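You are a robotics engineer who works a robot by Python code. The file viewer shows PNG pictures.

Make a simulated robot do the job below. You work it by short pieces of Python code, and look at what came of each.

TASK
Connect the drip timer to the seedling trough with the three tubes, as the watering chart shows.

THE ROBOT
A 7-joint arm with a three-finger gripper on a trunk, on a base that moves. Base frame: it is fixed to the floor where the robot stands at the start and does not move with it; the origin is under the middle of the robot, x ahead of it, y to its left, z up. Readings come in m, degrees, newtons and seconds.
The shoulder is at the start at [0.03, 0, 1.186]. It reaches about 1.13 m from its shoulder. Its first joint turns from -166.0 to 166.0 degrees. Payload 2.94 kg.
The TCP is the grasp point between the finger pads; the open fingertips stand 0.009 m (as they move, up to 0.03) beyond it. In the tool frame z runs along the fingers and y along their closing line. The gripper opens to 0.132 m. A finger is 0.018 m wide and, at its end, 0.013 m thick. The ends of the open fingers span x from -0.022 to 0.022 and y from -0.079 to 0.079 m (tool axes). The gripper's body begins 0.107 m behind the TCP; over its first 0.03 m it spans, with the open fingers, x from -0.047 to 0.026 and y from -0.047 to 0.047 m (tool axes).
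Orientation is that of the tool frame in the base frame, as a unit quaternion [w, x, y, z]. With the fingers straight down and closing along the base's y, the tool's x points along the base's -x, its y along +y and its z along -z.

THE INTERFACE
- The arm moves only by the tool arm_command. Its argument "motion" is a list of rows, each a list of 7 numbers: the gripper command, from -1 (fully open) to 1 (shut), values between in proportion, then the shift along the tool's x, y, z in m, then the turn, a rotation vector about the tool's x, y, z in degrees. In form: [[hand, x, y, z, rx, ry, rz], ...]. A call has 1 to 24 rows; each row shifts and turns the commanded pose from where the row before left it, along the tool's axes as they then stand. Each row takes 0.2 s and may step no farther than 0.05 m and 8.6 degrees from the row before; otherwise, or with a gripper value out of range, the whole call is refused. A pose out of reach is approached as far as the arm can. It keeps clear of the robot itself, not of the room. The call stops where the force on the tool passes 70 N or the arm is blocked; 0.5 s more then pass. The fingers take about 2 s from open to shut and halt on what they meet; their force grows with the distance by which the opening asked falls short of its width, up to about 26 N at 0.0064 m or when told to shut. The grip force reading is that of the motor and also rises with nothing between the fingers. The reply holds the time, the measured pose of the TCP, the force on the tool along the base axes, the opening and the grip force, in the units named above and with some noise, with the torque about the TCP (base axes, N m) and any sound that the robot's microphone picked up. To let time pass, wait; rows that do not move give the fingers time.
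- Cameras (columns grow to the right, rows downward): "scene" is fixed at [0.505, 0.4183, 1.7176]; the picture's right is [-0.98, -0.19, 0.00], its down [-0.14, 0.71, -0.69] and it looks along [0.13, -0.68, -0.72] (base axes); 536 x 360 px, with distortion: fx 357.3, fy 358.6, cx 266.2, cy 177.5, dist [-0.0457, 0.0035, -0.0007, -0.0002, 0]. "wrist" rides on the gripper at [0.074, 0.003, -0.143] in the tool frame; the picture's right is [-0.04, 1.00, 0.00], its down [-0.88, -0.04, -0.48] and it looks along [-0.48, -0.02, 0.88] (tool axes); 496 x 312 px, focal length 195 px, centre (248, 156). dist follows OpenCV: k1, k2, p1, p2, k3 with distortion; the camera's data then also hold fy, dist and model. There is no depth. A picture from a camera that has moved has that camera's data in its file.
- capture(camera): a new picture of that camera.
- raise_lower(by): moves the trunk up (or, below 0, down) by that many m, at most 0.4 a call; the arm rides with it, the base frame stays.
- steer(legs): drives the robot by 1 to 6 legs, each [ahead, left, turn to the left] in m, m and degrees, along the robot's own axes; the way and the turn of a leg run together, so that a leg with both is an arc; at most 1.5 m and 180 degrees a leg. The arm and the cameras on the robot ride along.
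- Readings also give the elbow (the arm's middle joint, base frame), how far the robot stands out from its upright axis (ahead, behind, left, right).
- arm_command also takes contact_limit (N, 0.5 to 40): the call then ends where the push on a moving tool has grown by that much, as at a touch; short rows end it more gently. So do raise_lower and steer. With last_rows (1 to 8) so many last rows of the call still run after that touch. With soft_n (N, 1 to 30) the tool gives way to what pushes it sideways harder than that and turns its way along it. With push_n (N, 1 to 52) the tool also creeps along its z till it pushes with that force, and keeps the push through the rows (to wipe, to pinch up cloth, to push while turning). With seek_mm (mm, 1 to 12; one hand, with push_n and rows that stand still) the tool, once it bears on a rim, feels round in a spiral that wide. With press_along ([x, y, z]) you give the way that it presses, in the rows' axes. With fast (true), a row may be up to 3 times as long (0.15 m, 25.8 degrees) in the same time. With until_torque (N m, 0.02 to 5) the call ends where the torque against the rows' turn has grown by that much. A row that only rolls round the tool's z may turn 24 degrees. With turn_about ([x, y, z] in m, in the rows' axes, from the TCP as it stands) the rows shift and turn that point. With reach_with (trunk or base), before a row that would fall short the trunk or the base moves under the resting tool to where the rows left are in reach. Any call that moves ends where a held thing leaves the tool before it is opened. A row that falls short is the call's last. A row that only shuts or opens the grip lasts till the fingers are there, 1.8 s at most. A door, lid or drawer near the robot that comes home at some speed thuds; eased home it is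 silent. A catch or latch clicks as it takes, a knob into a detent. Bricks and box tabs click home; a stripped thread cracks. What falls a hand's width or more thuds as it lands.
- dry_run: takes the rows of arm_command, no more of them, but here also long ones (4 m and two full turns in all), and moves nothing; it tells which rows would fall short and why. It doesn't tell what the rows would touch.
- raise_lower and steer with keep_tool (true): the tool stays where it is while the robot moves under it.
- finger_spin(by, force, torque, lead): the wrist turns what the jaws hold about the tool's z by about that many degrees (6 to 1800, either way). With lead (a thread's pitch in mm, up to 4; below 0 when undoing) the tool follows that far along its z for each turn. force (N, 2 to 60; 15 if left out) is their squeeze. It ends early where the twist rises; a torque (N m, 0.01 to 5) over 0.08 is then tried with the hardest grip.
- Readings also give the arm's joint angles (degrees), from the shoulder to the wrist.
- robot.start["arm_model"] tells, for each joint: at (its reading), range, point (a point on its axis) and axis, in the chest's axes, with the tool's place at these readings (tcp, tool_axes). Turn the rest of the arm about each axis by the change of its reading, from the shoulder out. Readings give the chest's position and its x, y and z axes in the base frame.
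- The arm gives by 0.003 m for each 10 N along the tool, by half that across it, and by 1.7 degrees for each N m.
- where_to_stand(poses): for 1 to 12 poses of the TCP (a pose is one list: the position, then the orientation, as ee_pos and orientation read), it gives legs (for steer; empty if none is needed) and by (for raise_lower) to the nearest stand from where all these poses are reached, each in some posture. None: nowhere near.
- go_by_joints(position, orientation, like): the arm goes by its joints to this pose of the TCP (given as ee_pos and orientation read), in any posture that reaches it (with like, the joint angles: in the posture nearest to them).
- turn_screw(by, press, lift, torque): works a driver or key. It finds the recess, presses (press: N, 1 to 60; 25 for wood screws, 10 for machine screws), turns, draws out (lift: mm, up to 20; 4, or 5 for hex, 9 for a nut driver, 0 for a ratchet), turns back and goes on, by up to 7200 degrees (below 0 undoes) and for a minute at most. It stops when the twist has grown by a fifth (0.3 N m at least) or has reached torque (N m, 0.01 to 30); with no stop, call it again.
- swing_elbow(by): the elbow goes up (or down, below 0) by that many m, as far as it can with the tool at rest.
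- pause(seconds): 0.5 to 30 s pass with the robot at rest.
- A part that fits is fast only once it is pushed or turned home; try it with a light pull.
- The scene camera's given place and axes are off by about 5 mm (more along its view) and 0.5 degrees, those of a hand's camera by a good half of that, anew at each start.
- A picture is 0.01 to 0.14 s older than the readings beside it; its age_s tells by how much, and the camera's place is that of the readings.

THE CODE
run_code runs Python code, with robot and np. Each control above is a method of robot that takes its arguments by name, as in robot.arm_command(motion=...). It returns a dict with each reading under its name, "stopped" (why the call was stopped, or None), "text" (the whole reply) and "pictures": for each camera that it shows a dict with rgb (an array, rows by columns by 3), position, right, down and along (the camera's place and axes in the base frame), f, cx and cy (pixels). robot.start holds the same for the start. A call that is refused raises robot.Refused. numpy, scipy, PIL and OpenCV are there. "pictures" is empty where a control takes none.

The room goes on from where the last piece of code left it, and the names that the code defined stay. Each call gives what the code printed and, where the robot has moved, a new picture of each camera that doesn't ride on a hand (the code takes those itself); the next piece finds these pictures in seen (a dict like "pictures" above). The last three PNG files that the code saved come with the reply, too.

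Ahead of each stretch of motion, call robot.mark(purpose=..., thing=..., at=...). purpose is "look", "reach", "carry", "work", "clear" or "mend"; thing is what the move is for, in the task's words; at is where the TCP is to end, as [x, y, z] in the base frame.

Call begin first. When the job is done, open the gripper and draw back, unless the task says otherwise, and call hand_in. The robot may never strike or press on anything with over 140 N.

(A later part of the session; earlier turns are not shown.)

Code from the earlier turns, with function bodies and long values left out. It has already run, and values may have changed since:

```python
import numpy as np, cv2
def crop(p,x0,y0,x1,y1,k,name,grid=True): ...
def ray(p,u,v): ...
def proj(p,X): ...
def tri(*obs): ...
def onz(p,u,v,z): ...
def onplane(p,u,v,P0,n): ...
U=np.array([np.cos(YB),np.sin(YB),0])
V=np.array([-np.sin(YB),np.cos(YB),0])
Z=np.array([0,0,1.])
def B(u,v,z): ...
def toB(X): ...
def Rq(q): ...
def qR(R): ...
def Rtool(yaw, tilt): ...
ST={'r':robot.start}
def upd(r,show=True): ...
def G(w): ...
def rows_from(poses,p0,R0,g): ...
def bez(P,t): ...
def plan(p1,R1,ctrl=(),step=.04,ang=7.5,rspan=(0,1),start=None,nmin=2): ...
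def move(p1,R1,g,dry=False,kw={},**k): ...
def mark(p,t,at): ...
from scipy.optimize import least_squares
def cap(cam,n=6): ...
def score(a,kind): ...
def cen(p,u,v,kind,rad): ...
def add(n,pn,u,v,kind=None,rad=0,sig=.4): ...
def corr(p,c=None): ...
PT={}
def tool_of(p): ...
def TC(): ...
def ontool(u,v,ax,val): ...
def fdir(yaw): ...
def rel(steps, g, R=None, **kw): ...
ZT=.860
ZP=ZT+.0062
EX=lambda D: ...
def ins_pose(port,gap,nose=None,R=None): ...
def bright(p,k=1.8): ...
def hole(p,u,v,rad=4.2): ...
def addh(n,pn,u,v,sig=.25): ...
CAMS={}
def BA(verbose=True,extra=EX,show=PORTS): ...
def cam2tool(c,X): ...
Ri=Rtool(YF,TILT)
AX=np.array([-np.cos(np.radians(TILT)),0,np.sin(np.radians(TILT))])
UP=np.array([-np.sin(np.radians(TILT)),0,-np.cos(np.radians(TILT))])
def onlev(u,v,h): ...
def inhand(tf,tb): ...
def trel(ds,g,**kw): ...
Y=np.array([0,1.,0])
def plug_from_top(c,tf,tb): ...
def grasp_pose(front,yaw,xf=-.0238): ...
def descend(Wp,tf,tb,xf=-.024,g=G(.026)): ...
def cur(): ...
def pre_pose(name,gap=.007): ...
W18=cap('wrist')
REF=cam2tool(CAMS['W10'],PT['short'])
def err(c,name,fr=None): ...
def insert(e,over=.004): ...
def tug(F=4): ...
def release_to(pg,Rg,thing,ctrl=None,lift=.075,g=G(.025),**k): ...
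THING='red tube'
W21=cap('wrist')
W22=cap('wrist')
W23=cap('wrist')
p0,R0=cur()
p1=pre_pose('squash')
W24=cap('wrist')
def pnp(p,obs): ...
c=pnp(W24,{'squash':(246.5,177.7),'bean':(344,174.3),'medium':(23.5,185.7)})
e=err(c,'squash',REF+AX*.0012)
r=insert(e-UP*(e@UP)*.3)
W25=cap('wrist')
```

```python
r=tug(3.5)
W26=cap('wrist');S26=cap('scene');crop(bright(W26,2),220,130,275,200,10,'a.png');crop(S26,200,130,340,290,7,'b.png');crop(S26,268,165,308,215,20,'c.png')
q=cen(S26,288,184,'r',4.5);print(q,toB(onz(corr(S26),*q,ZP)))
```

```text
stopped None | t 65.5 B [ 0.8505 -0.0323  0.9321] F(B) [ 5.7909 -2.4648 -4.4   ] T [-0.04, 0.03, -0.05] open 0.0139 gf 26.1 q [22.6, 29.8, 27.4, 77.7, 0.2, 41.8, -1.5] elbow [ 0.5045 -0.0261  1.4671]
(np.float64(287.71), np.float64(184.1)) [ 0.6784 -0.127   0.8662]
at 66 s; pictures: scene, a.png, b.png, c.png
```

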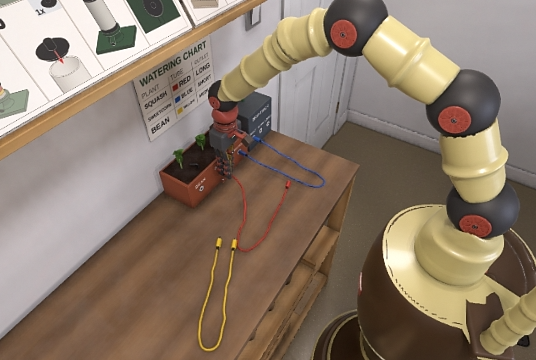

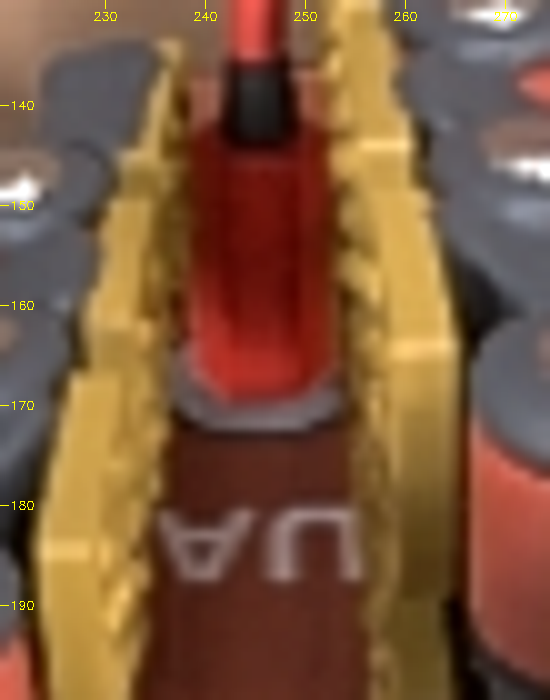

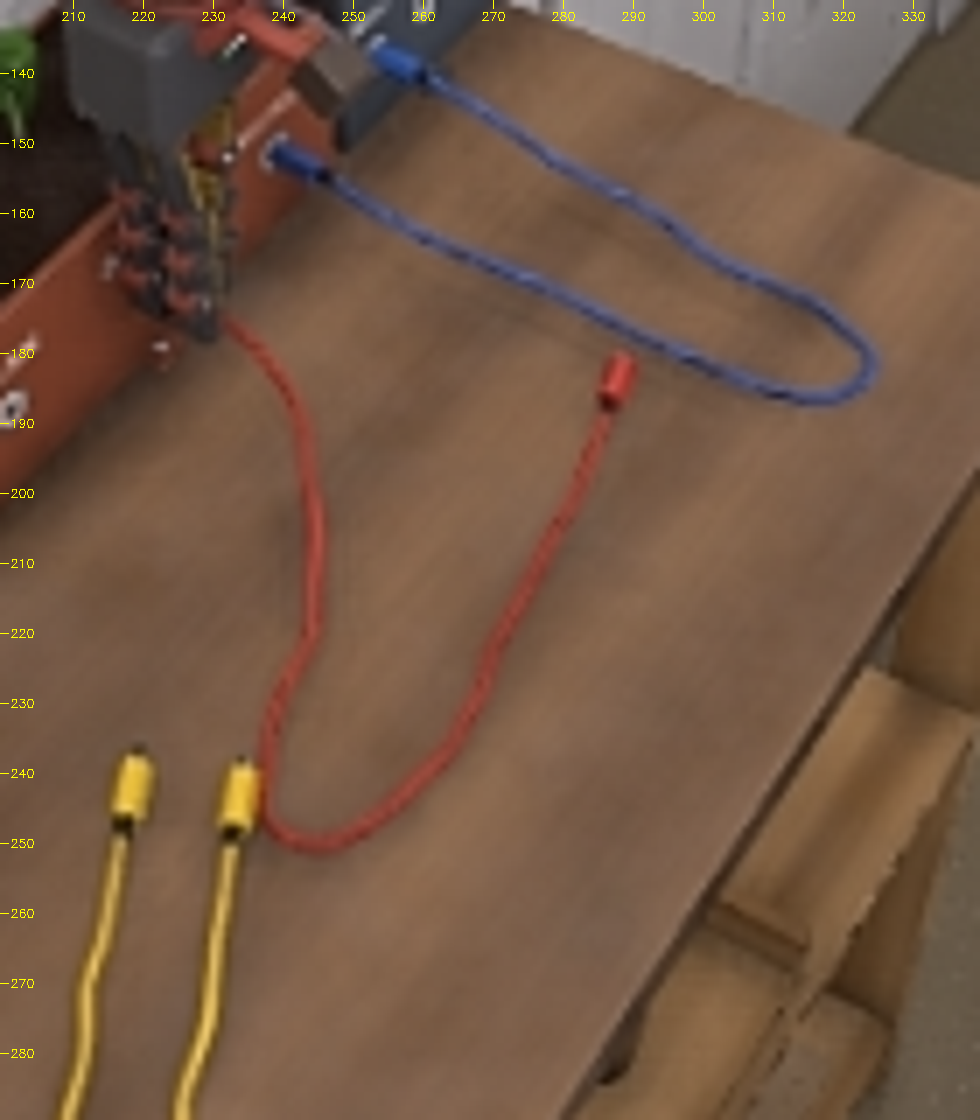

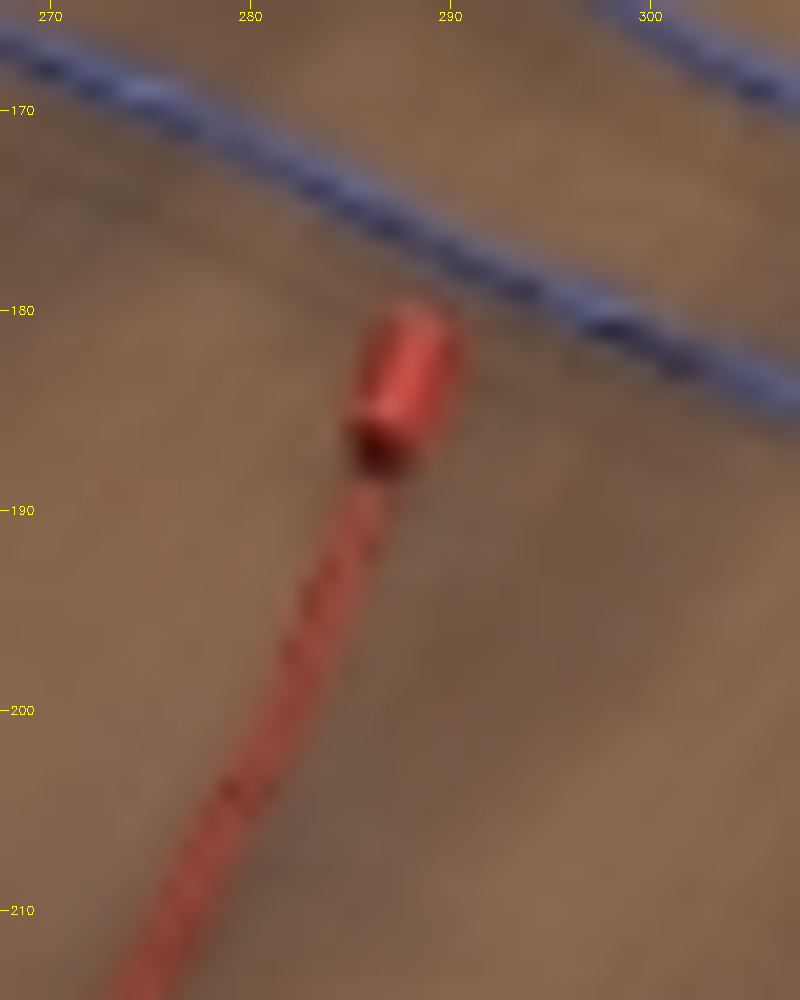

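```python
c=corr(S26);pc=onz(c,*q,ZP);d=pc-onz(c,285.3,191,ZP-.001);yw=np.degrees(np.arctan2(d[1],d[0]));print(yw+21.3)
print([toB(onz(c,289,177,ZT+h)) for h in(.003,.015,.03)])
pg,Rg=grasp_pose(pc+fdir(yw)*.0115,yw)
r=release_to(pg+Z*.004,Rg,'red tube',step=.03,ctrl=[pg+Z*.10-fdir(yw)*.02])
W27=cap('wrist');crop(bright(W27,1.4),200,100,300,200,11,'a.png');crop(W27,0,0,496,312,3,'b.png');print(toB(tool_of(W27)[0]),toB(pg))
```

```text
-74.5411953532301
[array([ 0.6922, -0.1598,  0.863 ]), array([ 0.687 , -0.1495,  0.875 ]), array([ 0.6804, -0.1365,  0.89  ])]
stopped None | t 66.6 B [ 0.8492 -0.0324  0.9325] F(B) [ 1.186  -0.2889 -0.2   ] T [0.02, 0.02, 0.01] open 0.0232 gf 0.0 q [22.6, 29.9, 27.3, 77.6, 0.3, 42.1, -1.6] elbow [ 0.507  -0.0244  1.4663]
stopped None | t 70.4 B [ 0.6752 -0.113   0.9107] F(B) [ 0.2543 -0.6522 -0.2   ] T [-0.04, 0.0, 0.0] open 0.0244 gf 0.1 q [31.0, 12.0, 37.7, 100.1, -5.5, 28.8, 69.9] elbow [ 0.4245 -0.0609  1.5154]
[ 0.6745 -0.1148  0.9104] [ 0.6747 -0.1139  0.8905]
at 70 s; pictures: scene, a.png, b.png
```

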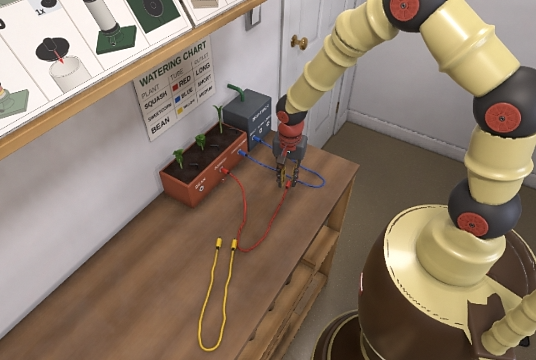

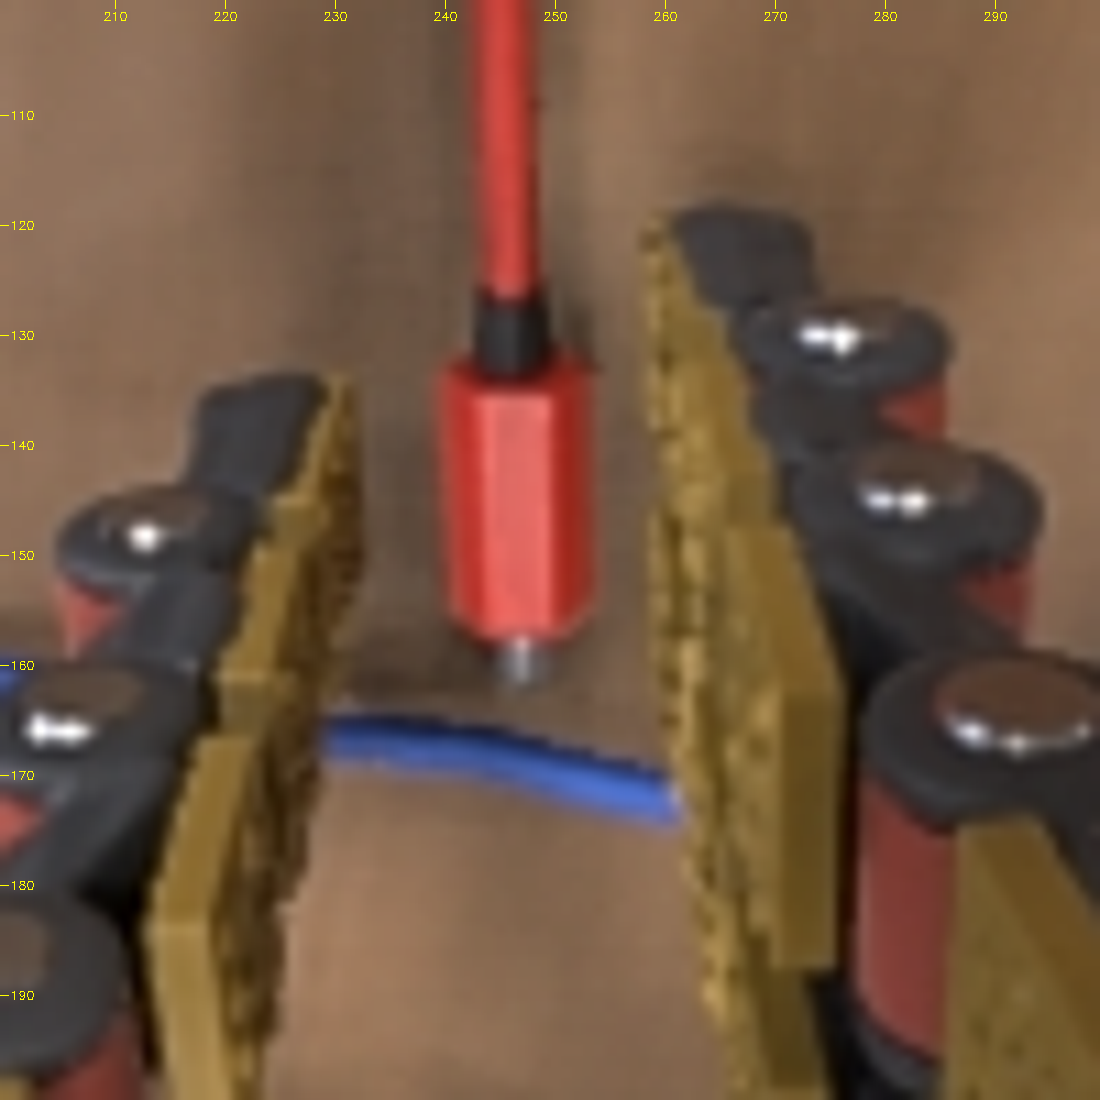

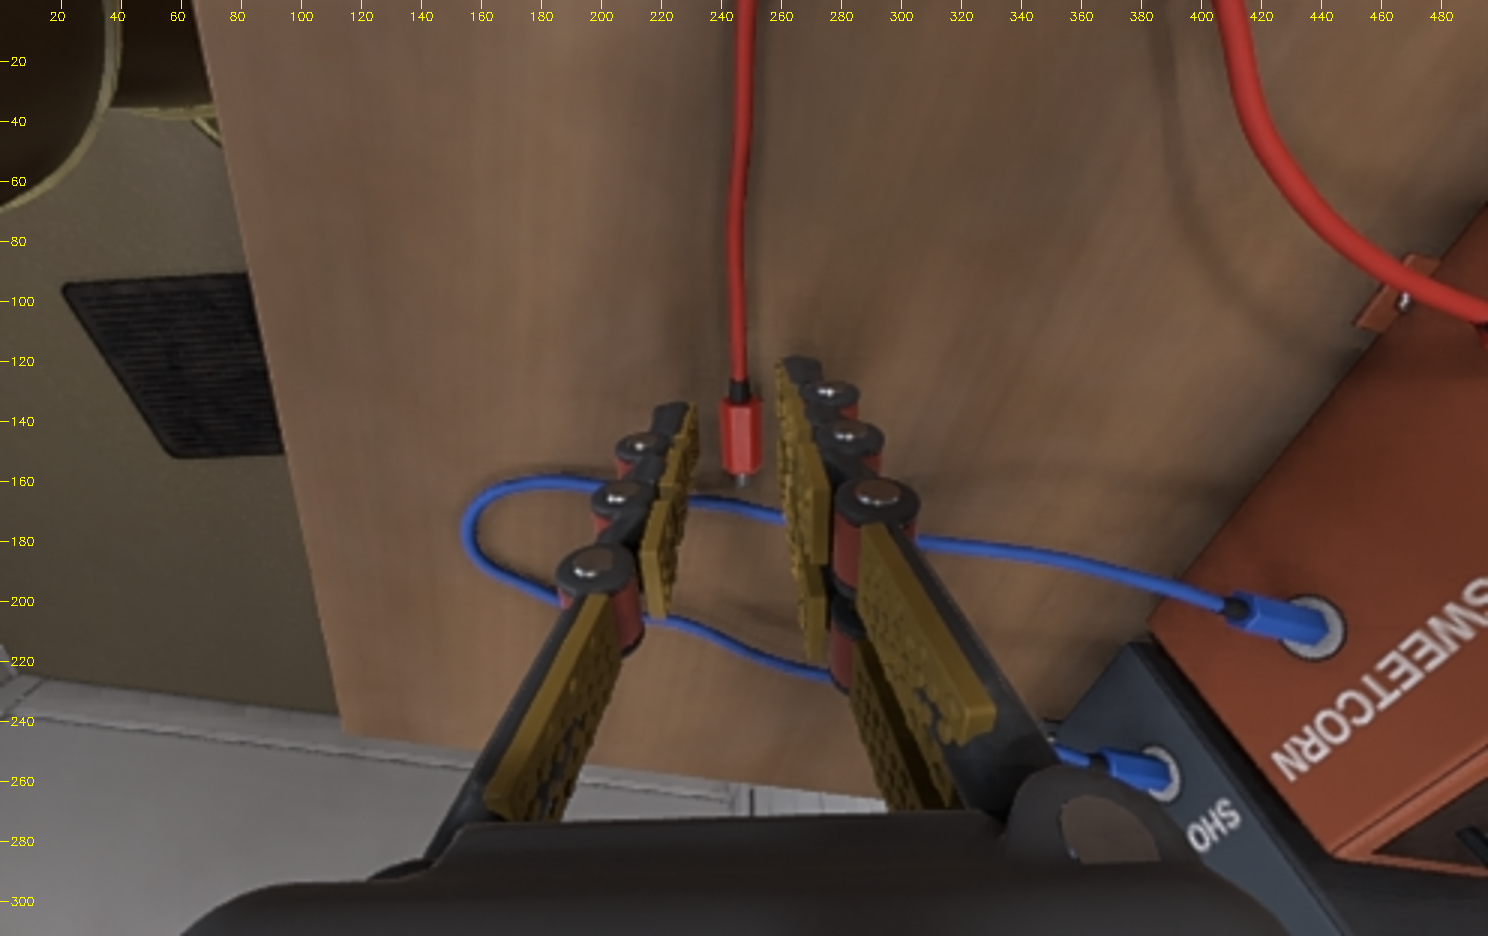

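```python
print(tri((corr(W27),247,168.8),(corr(S26),287,176)))
r=descend(W27,(246.8,157.5),(246.3,135.2),g=G(.025),xf=-.0236)
W28=cap('wrist');crop(bright(W28,1.4),215,115,285,190,12,'a.png');print(toB(tool_of(W28)[0]))
```

```text
(array([ 0.5879, -0.3649,  0.9058]), [0.0027, 0.0027])
front [ 0.6812 -0.1382  0.8662] back [ 0.6749 -0.1132  0.8662] len 0.02574046639401404 yaw -97.18741388712691 bench -75.88741388712691
shift(tool) [0.0016 0.0009 0.0198] turn [0.0144 0.0672 1.4435]
stopped stopped in row 12: the force on the tool changed by as much as was asked; the commanded pose now lies on the row's line, as far along as the tool got | t 73.2 B [ 0.6745 -0.1128  0.8902] F(B) [ 0.2432  0.2021 -0.1   ] T [-0.01, 0.02, 0.01] open 0.0244 gf 0.0 q [30.9, 14.1, 38.7, 99.0, -5.8, 27.0, 71.7] elbow [ 0.4384 -0.0608  1.504 ]
[ 0.6758 -0.1135  0.8913]
at 73 s; pictures: scene, a.png
```

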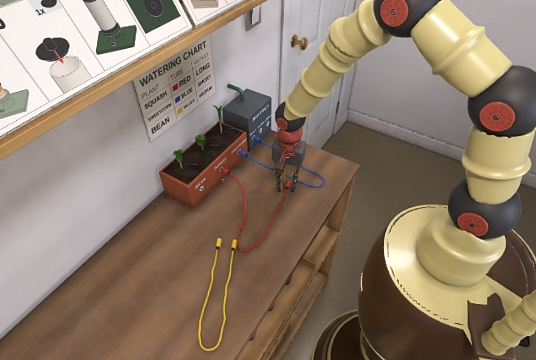

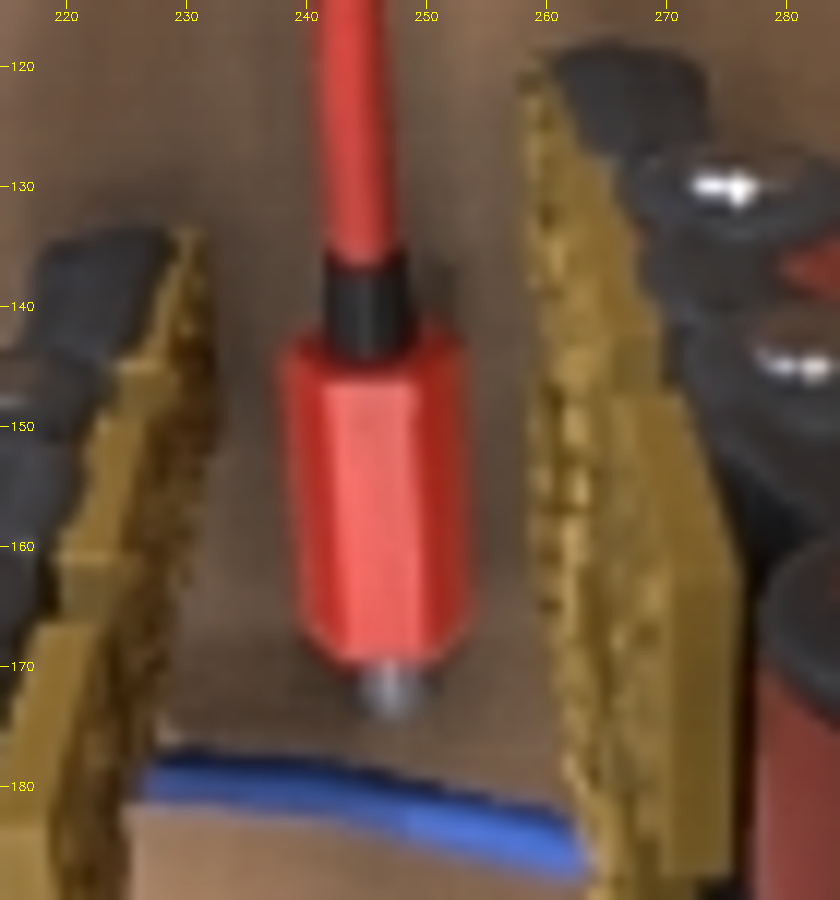

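```python
r=trel([AX*.0004,AX*0],1)
W29=cap('wrist');crop(bright(W29,1.4),220,125,275,185,12,'a.png')
assert .011<r['opening']<.016
p0,R0=cur();p1=pre_pose('long')
mark('carry',THING,p1+U*.0165)
r=move(p1,Ri,1,ctrl=[p0+Z*.11+V*.01,B(.70,-.30,1.0),p1-U*.06+Z*.005],rspan=(.15,.92),step=.03,ang=6.5)
W30=cap('wrist');S30=cap('scene');crop(bright(W30,1.5),220,130,275,200,14,'b.png');crop(W30,0,0,496,312,3,'c.png')
```

```text
stopped None | t 74.7 B [ 0.6744 -0.1138  0.8902] F(B) [-0.2953  0.2069  0.3   ] T [-0.02, 0.02, 0.03] open 0.0143 gf 26.1 q [30.9, 14.1, 38.8, 98.9, -5.8, 27.0, 71.6] elbow [ 0.4384 -0.0608  1.504 ]
stopped None | t 78.8 B [ 0.8364 -0.3148  0.9344] F(B) [-0.7248 -0.0679 -0.5   ] T [0.01, -0.01, 0.01] open 0.0143 gf 25.9 q [46.3, 36.8, 24.1, 68.7, 1.8, 46.9, -26.2] elbow [ 0.5014 -0.1644  1.44  ]
at 79 s; pictures: scene, a.png, b.png, c.png
```

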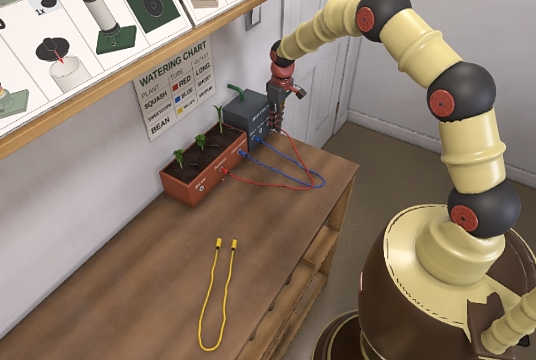

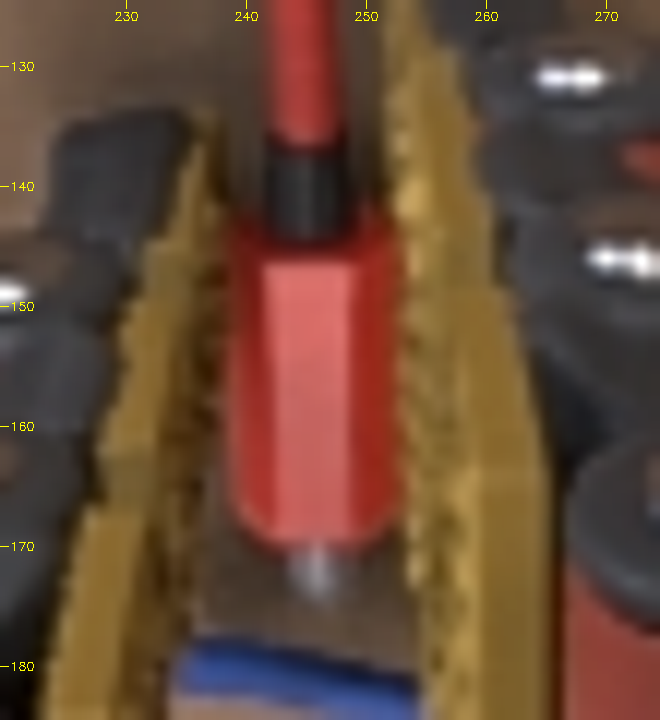

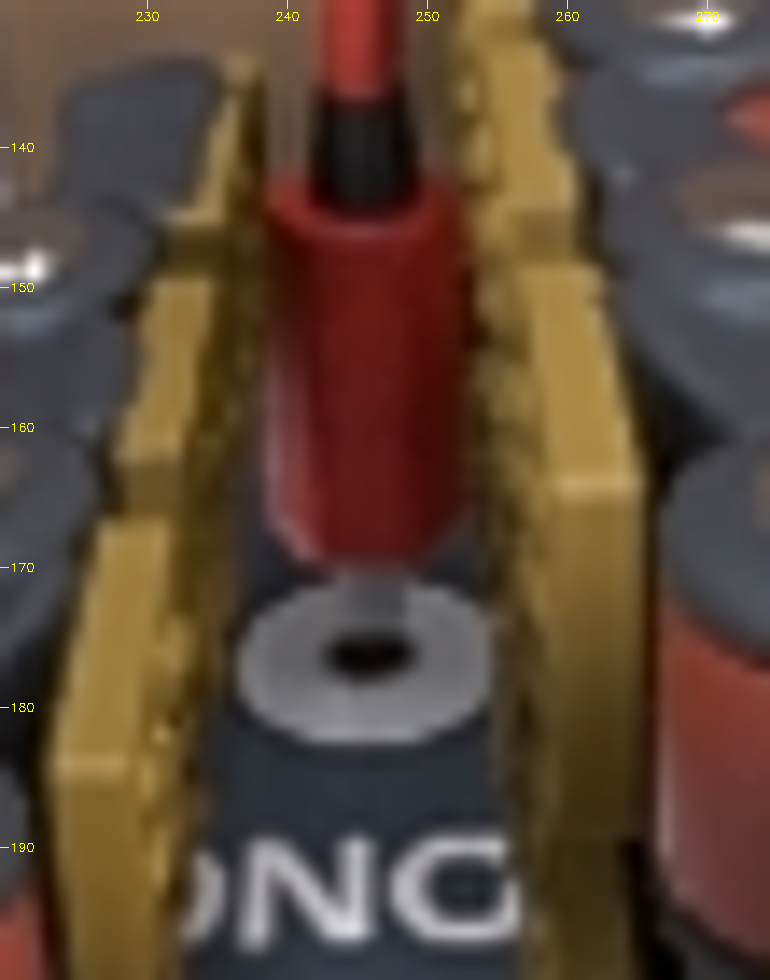

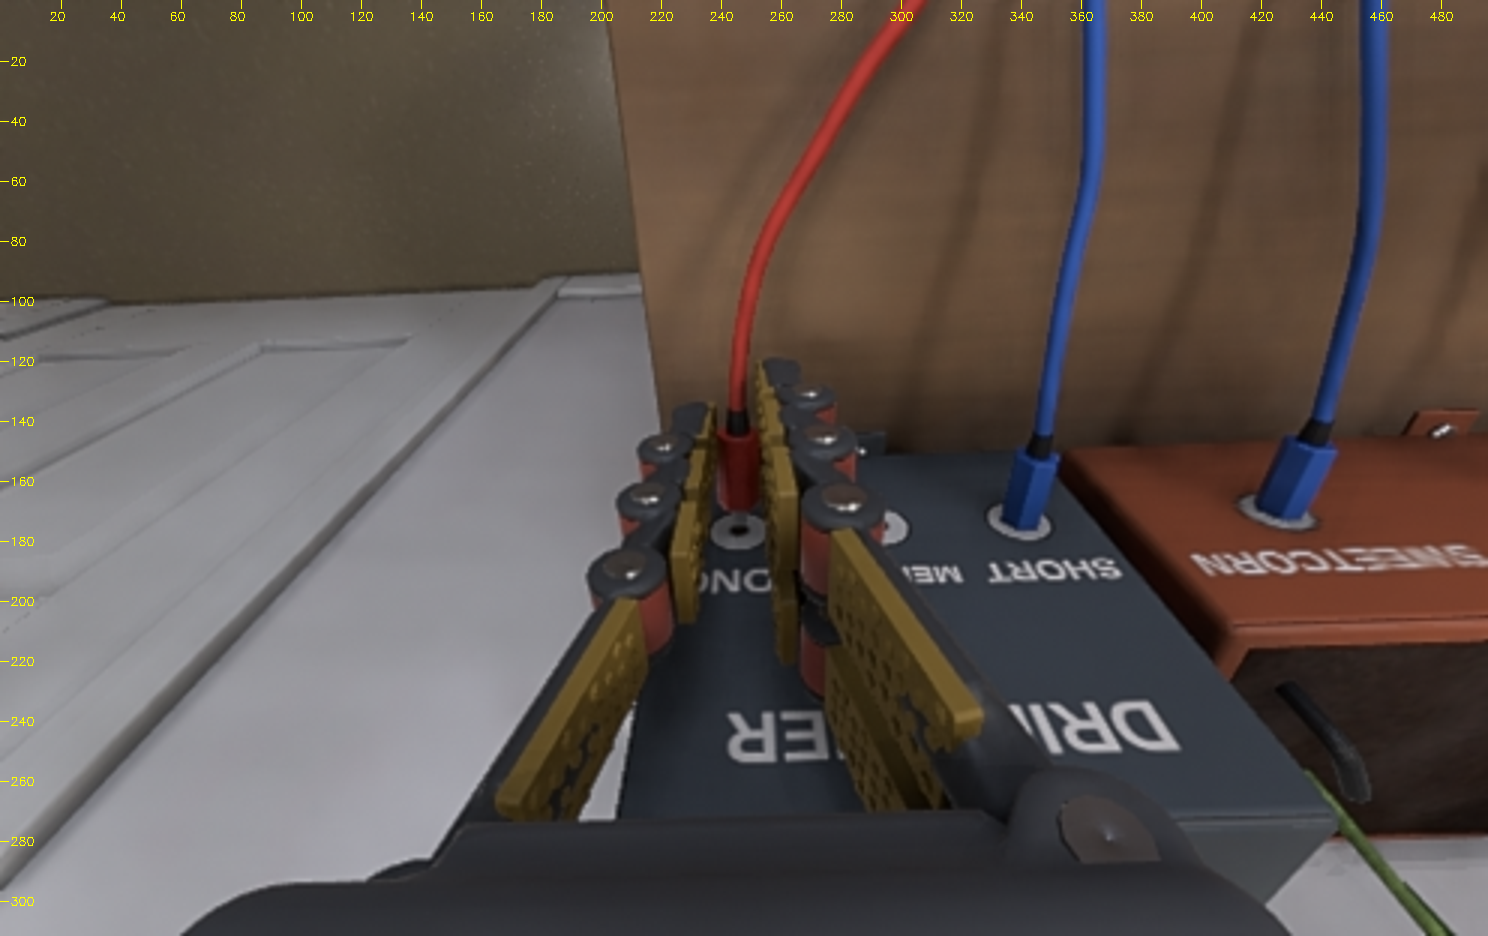

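```python
RR=.0104
def ring_res(p,c,name,sector=None):
    # residuals of the outer edge of the bright ring along radial lines
    g=p['rgb'].astype(np.float32).min(2);out=[]
    for a in (sector if sector is not None else np.arange(0,360,15)):
        d=V*np.cos(np.radians(a))+Z*np.sin(np.radians(a));rs=np.linspace(.0078,.0135,40)
        uv=np.array([proj(c,PT[name]+d*x) for x in rs],np.float32)
        val=cv2.remap(g,uv[:,0][None],uv[:,1][None],cv2.INTER_CUBIC)[0]
        i=np.argmin(np.gradient(val))
        if val[:i+1].max()-val[i:].min()>35: out.append((a,uv[i],rs[i]))
    return out
print([(a,round(x*1000,1)) for a,uv,x in ring_res(W18,CAMS['W18'],'squash')])
print([(a,round(x*1000,1)) for a,uv,x in ring_res(W18,CAMS['W18'],'medium')])
def pnp2(p,obs,rings):
    c0=corr(p);r=ST['r'];pe=np.array(r['ee_pos']);c0['position']=c0['position']+(pe-tool_of(p)[0])/2
    o={n:hole(p,*uv) for n,uv in obs.items()};x=np.zeros(6);E=[]
    for it in range(3):
        def res(x):
            c=corr(c0,x);rr=[]
            for n,uv in E:
                P=onplane(c,*uv,PT[n],U);rr.append((np.linalg.norm(P-PT[n])-RR)/.0005)
            return np.concatenate([x[:3]/.0008,x[3:]/.003,rr]+[(proj(c,PT[n])-o[n])/.25 for n in o])
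        s=least_squares(res,x,x_scale=.001,loss='soft_l1');x=s.x
        E=[(n,uv) for n in rings for a,uv,_ in ring_res(p,corr(c0,x),n,np.arange(-20,201,20))]
    print('pnp',o,x[:3],len(E),np.round(s.fun[6:],1));return corr(c0,x)
c=pnp2(W30,{'long':(245.8,176.3)},['short','corn'])
e=err(c,'long',REF+AX*.0016);print(toB(tool_of(W30)[0]))
```

```text
[(np.int64(0), np.float64(9.4)), (np.int64(15), np.float64(9.8)), (np.int64(30), np.float64(9.7)), (np.int64(45), np.float64(9.7)), (np.int64(60), np.float64(10.0)), (np.int64(75), np.float64(10.0)), (np.int64(90), np.float64(10.6)), (np.int64(105), np.float64(11.0)), (np.int64(120), np.float64(10.3)), (np.int64(135), np.float64(10.1)), (np.int64(150), np.float64(9.8)), (np.int64(165), np.float64(10.0)), (np.int64(180), np.float64(9.7)), (np.int64(195), np.float64(10.0)), (np.int64(210), np.float64(9.7)), (np.int64(225), np.float64(9.7)), (np.int64(240), np.float64(9.0)), (np.int64(255), np.float64(9.4)), (np.int64(270), np.float64(9.6)), (np.int64(285), np.float64(10.4)), (np.int64(300), np.float64(9.0)), (np.int64(315), np.float64(9.3)), (np.int64(330), np.float64(8.8)), (np.int64(345), np.float64(9.3))]
[(np.int64(0), np.float64(9.7)), (np.int64(15), np.float64(10.4)), (np.int64(30), np.float64(11.0)), (np.int64(45), np.float64(10.4)), (np.int64(60), np.float64(11.0)), (np.int64(75), np.float64(10.6)), (np.int64(90), np.float64(10.9)), (np.int64(105), np.float64(10.4)), (np.int64(120), np.float64(10.0)), (np.int64(135), np.float64(10.0)), (np.int64(150), np.float64(9.7)), (np.int64(165), np.float64(9.6)), (np.int64(180), np.float64(9.4)), (np.int64(195), np.float64(9.0)), (np.int64(210), np.float64(9.1)), (np.int64(225), np.float64(9.0)), (np.int64(240), np.float64(9.6)), (np.int64(255), np.float64(8.8)), (np.int64(270),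 np.float64(9.4)), (np.int64(285), np.float64(9.6)), (np.int64(300), np.float64(10.0)), (np.int64(315), np.float64(9.8)), (np.int64(330), np.float64(9.7)), (np.int64(345), np.float64(9.8))]
pnp {'long': (245.93, 176.3)} [-0.0001 -0.0002 -0.0005] 21 [-1.7 -0.8 -0.5  0.3  0.3  1.2  0.3  0.  -0.6 -0.8 -1.7 -2.7  0.  -0.2
 -1.  -0.4  1.1 -0.4 -1.2  0.5 -1.  -0.1  0.3]
to seat: along 0.0144 left -0.0008 up -0.0026
[ 0.8378 -0.3152  0.9358]
at 79 s; pictures: none, as the robot has not moved
```

```python
r=insert(AX*.0146+UP*-.0021+Y*-.0005)
W31=cap('wrist');crop(bright(W31,2),220,130,275,200,12,'a.png')
```

```text
stopped None | t 82.3 B [ 0.8501 -0.3142  0.9293] F(B) [-13.2192   0.32     1.5   ] T [0.12, 0.26, -0.01] open 0.0143 gf 26.3 q [45.8, 40.2, 22.6, 65.1, 1.4, 49.6, -25.3] elbow [ 0.5168 -0.1701  1.4236]
[]
at 82 s; pictures: scene, a.png
```

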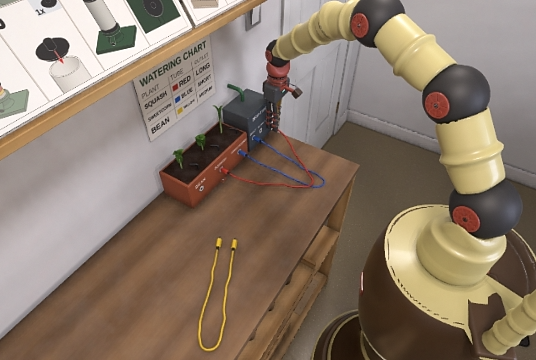

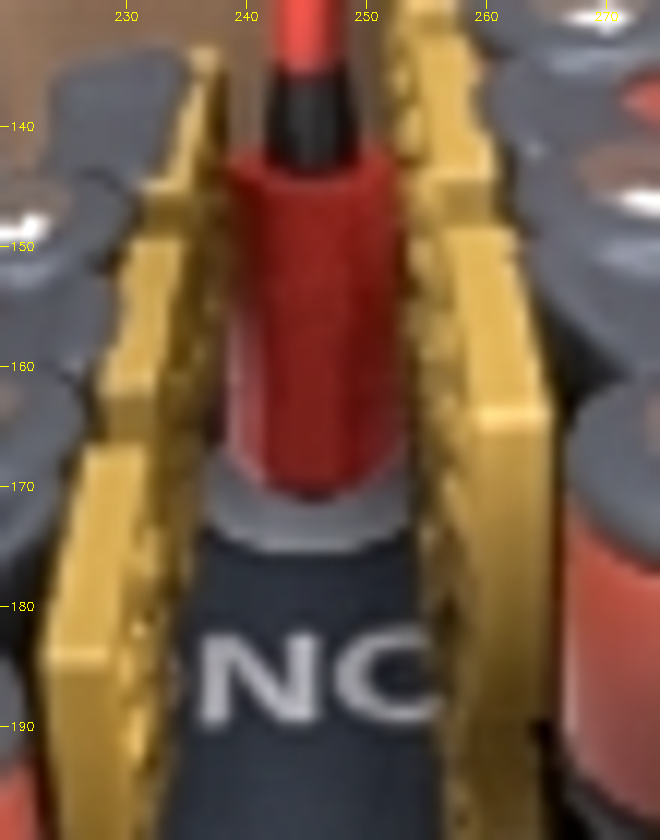

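```python
print(toB(tool_of(W31)[0]))
r=trel([AX*.0009]*4,1,contact_limit=10);print([l for l in r['text'].split('\n') if 'heard' in l])
W32=cap('wrist');crop(bright(W32,2),220,130,275,200,12,'a.png');print(toB(tool_of(W32)[0]))
```

```text
[ 0.8509 -0.3156  0.931 ]
stopped None | t 83.4 B [ 0.8505 -0.3157  0.93  ] F(B) [-21.4151  -0.4068   3.7   ] T [0.14, 0.41, -0.02] open 0.0143 gf 26.3 q [45.6, 40.9, 22.2, 64.4, 1.2, 50.4, -25.0] elbow [ 0.5186 -0.1721  1.4202]
['heard: snap']
[ 0.8509 -0.3149  0.9301]
at 83 s; pictures: scene, a.png
```

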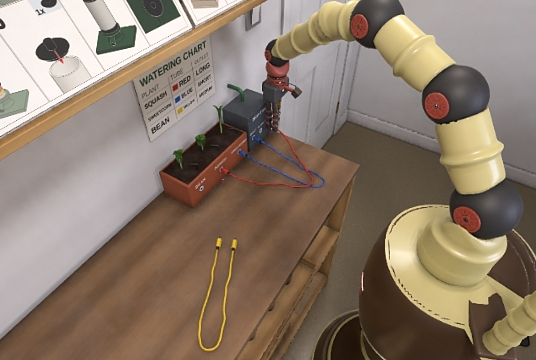

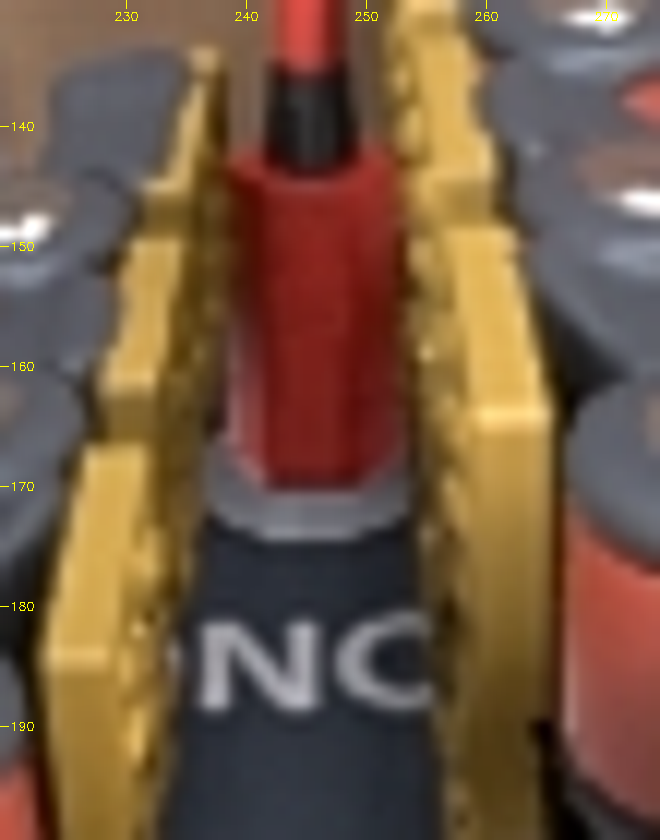

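```python
r=tug(3)
W33=cap('wrist');S33=cap('scene');crop(bright(W33,2),220,130,275,200,10,'a.png');crop(S33,200,105,340,265,7,'b.png');crop(S33,205,228,248,272,20,'c.png')
for uv in[(218.5,242),(233.7,243.5)]: q=cen(S33,*uv,'y',5.5);print(q,toB(onz(corr(S33),*q,ZP)))
print(toB(PT['y1']),toB(PT['y2']))
```

```text
stopped None | t 84.6 B [ 0.8509 -0.315   0.9303] F(B) [ 5.5255 -0.9583 -3.2   ] T [-0.03, -0.02, -0.02] open 0.0143 gf 25.9 q [46.0, 38.6, 23.4, 66.7, 1.8, 47.8, -25.8] elbow [ 0.5112 -0.1678  1.4303]
(np.float64(218.38), np.float64(242.04)) [0.7321 0.1724 0.8662]
(np.float64(233.81), np.float64(243.43)) [0.6925 0.1525 0.8662]
[0.7315 0.1734 0.8668] [0.6923 0.1534 0.8668]
at 85 s; pictures: scene, a.png, b.png, c.png
```

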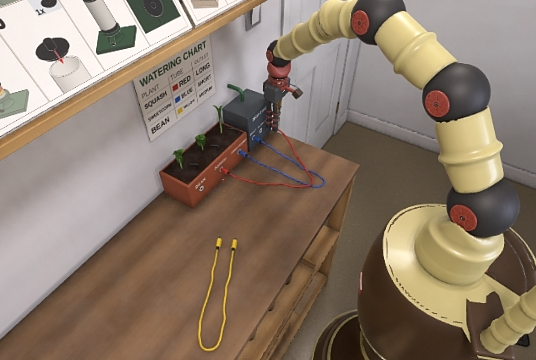

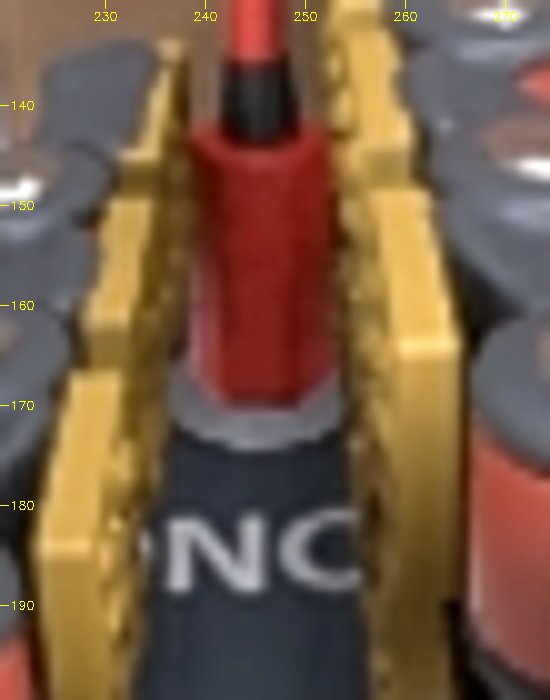

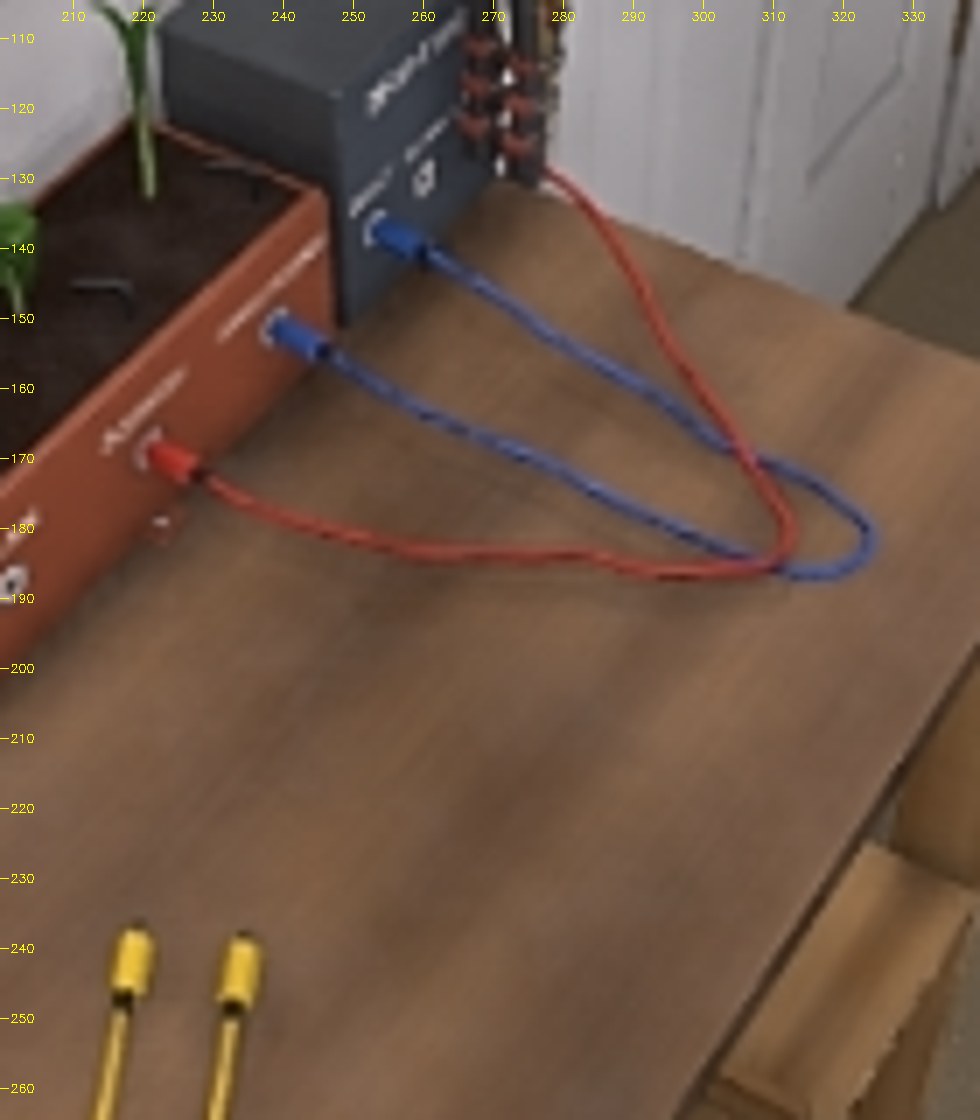

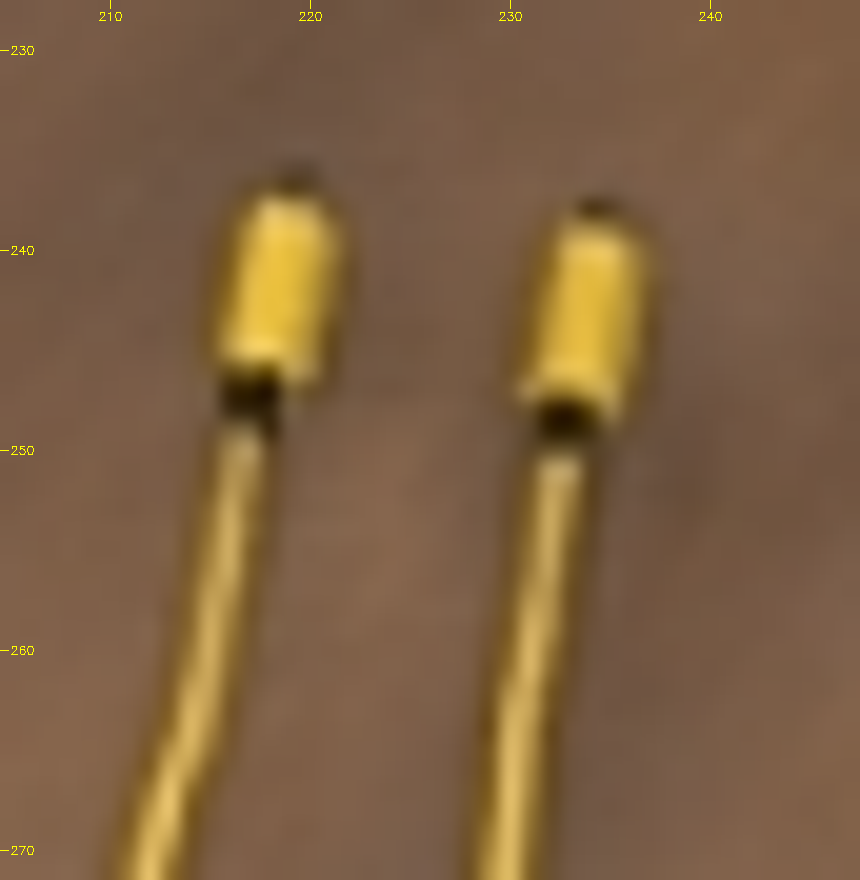

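```python
c=corr(S33);pc=(onz(c,218.38,242.04,ZP)+PT['y1'])/2;d=onz(c,219.2,236.8,ZP)-onz(c,216.4,250,ZP);yw=np.degrees(np.arctan2(d[1],d[0]));print(yw+21.3)
pg,Rg=grasp_pose(pc+fdir(yw)*.0115,yw)
r=release_to(pg+Z*.002,Rg,'yellow tube',step=.04,lift=.11,ctrl=[B(.76,-.20,1.03),pg+Z*.13]);THING='yellow tube'
W34=cap('wrist');S34=cap('scene');crop(bright(W34,1.2),200,100,300,200,11,'a.png');crop(S34,205,105,300,190,12,'b.png');print(toB(tool_of(W34)[0]),toB(pg))
```

```text
-62.60116012157782
stopped None | t 85.6 B [ 0.8477 -0.3162  0.9313] F(B) [ 0.3158  0.0158 -0.8   ] T [-0.02, 0.03, 0.03] open 0.0232 gf 0.0 q [46.1, 39.0, 23.1, 66.4, 2.2, 48.5, -26.2] elbow [ 0.5082 -0.1685  1.4274]
stopped None | t 91.4 B [0.7257 0.185  0.9183] F(B) [-0.2748  0.4295  0.6   ] T [-0.01, -0.04, -0.03] open 0.0242 gf 0.1 q [-0.8, 20.5, 34.0, 87.9, -5.7, 37.0, 89.1] elbow [0.4483 0.0872 1.4924]
stopped None | t 92.1 B [0.7255 0.1853 0.9089] F(B) [ 0.2227 -0.0205  0.    ] T [0.0, 0.01, 0.01] open 0.0242 gf 0.0 q [-0.9, 21.5, 34.3, 87.5, -5.8, 36.2, 89.4] elbow [0.4545 0.0909 1.4841]
[0.7253 0.1839 0.9089] [0.7255 0.185  0.8905]
at 92 s; pictures: scene, a.png, b.png
```

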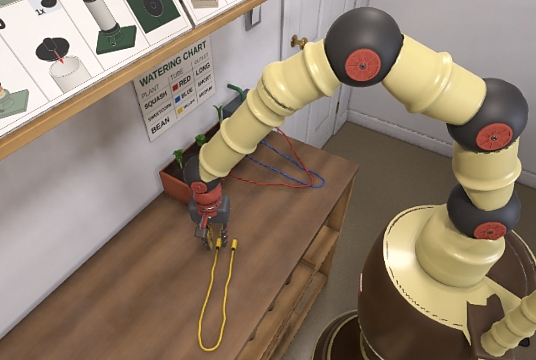

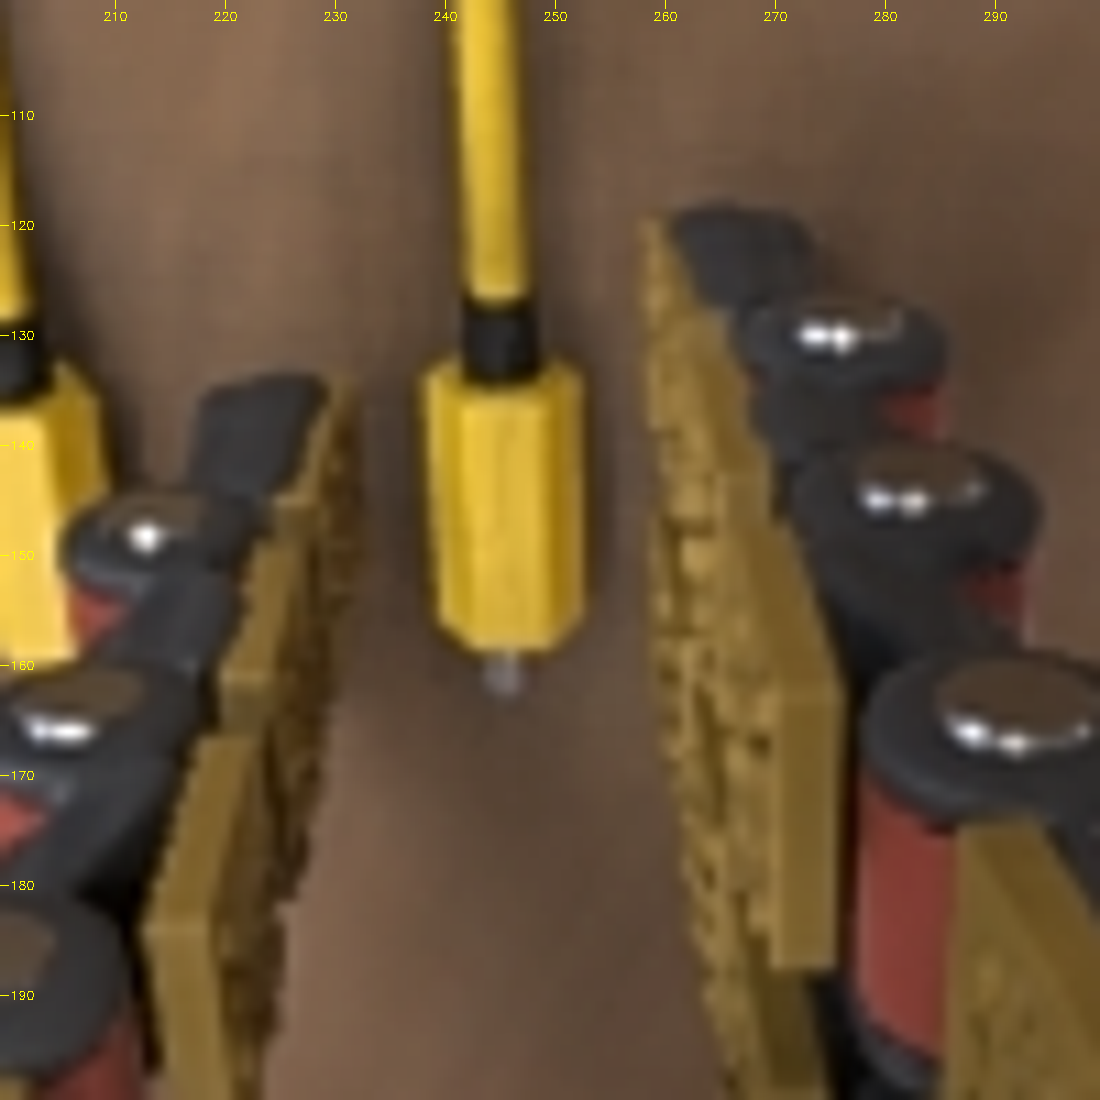

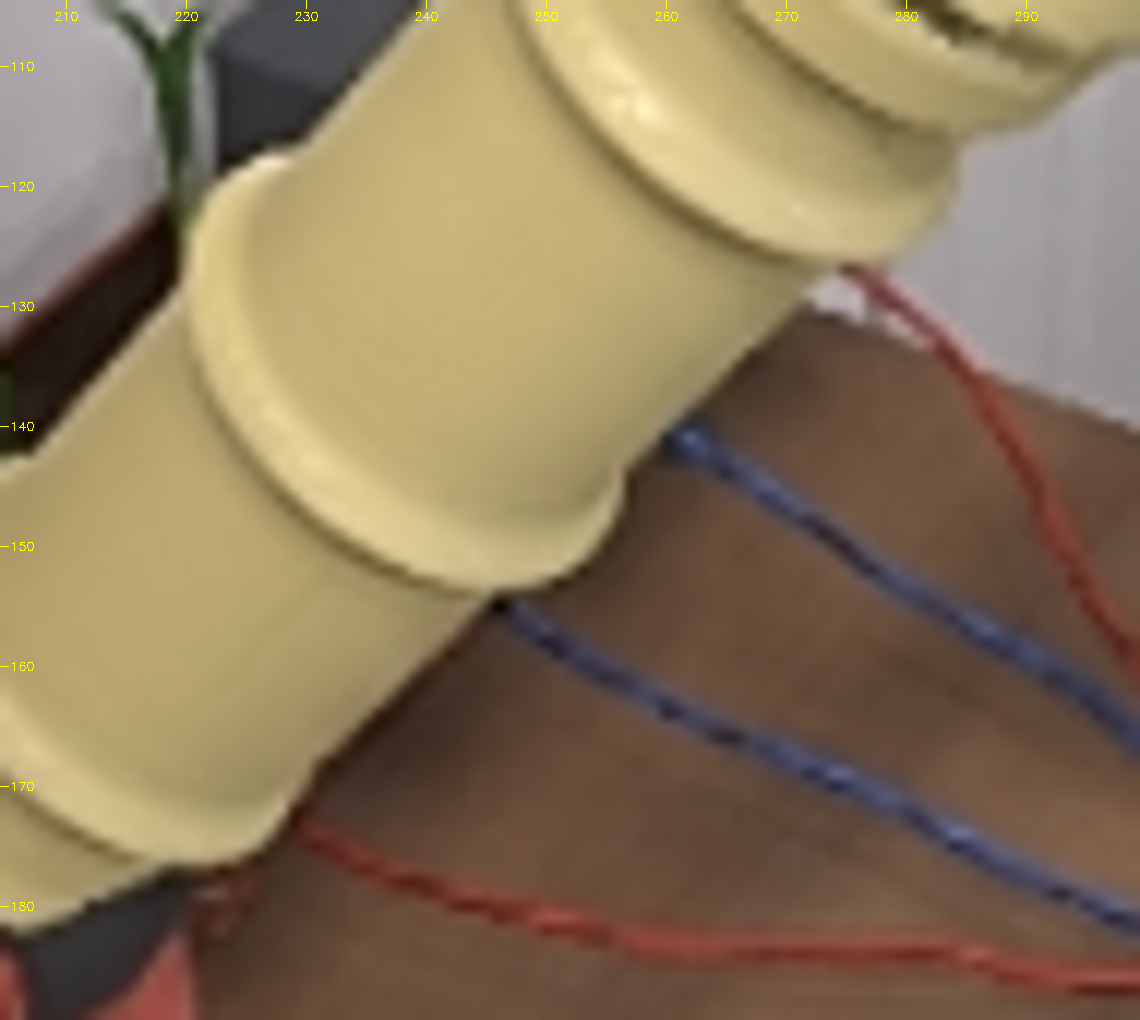

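```python
r=descend(W34,(245.7,158.3),(245.1,135.3),g=G(.025),xf=-.0233)
W35=cap('wrist');crop(bright(W35,1.2),215,115,285,190,12,'a.png');print(toB(tool_of(W35)[0]))
```

```text
front [0.736  0.1616 0.8662] back [0.7243 0.1853 0.8662] len 0.026501052811617354 yaw -84.97731004625865 bench -63.677310046258654
shift(tool) [ 0.0014 -0.0003  0.0183] turn [0.066  0.4334 1.4406]
stopped stopped in row 8: the force on the tool changed by as much as was asked; the commanded pose now lies on the row's line, as far along as the tool got | t 94.2 B [0.7254 0.1856 0.8913] F(B) [-0.2432 -0.2021  0.    ] T [-0.01, -0.02, 0.06] open 0.0242 gf 0.0 q [-1.0, 22.9, 35.1, 86.9, -6.1, 34.8, 91.1] elbow [0.4598 0.0931 1.4778]
[0.7254 0.1855 0.8916]
at 94 s; pictures: scene, a.png
```

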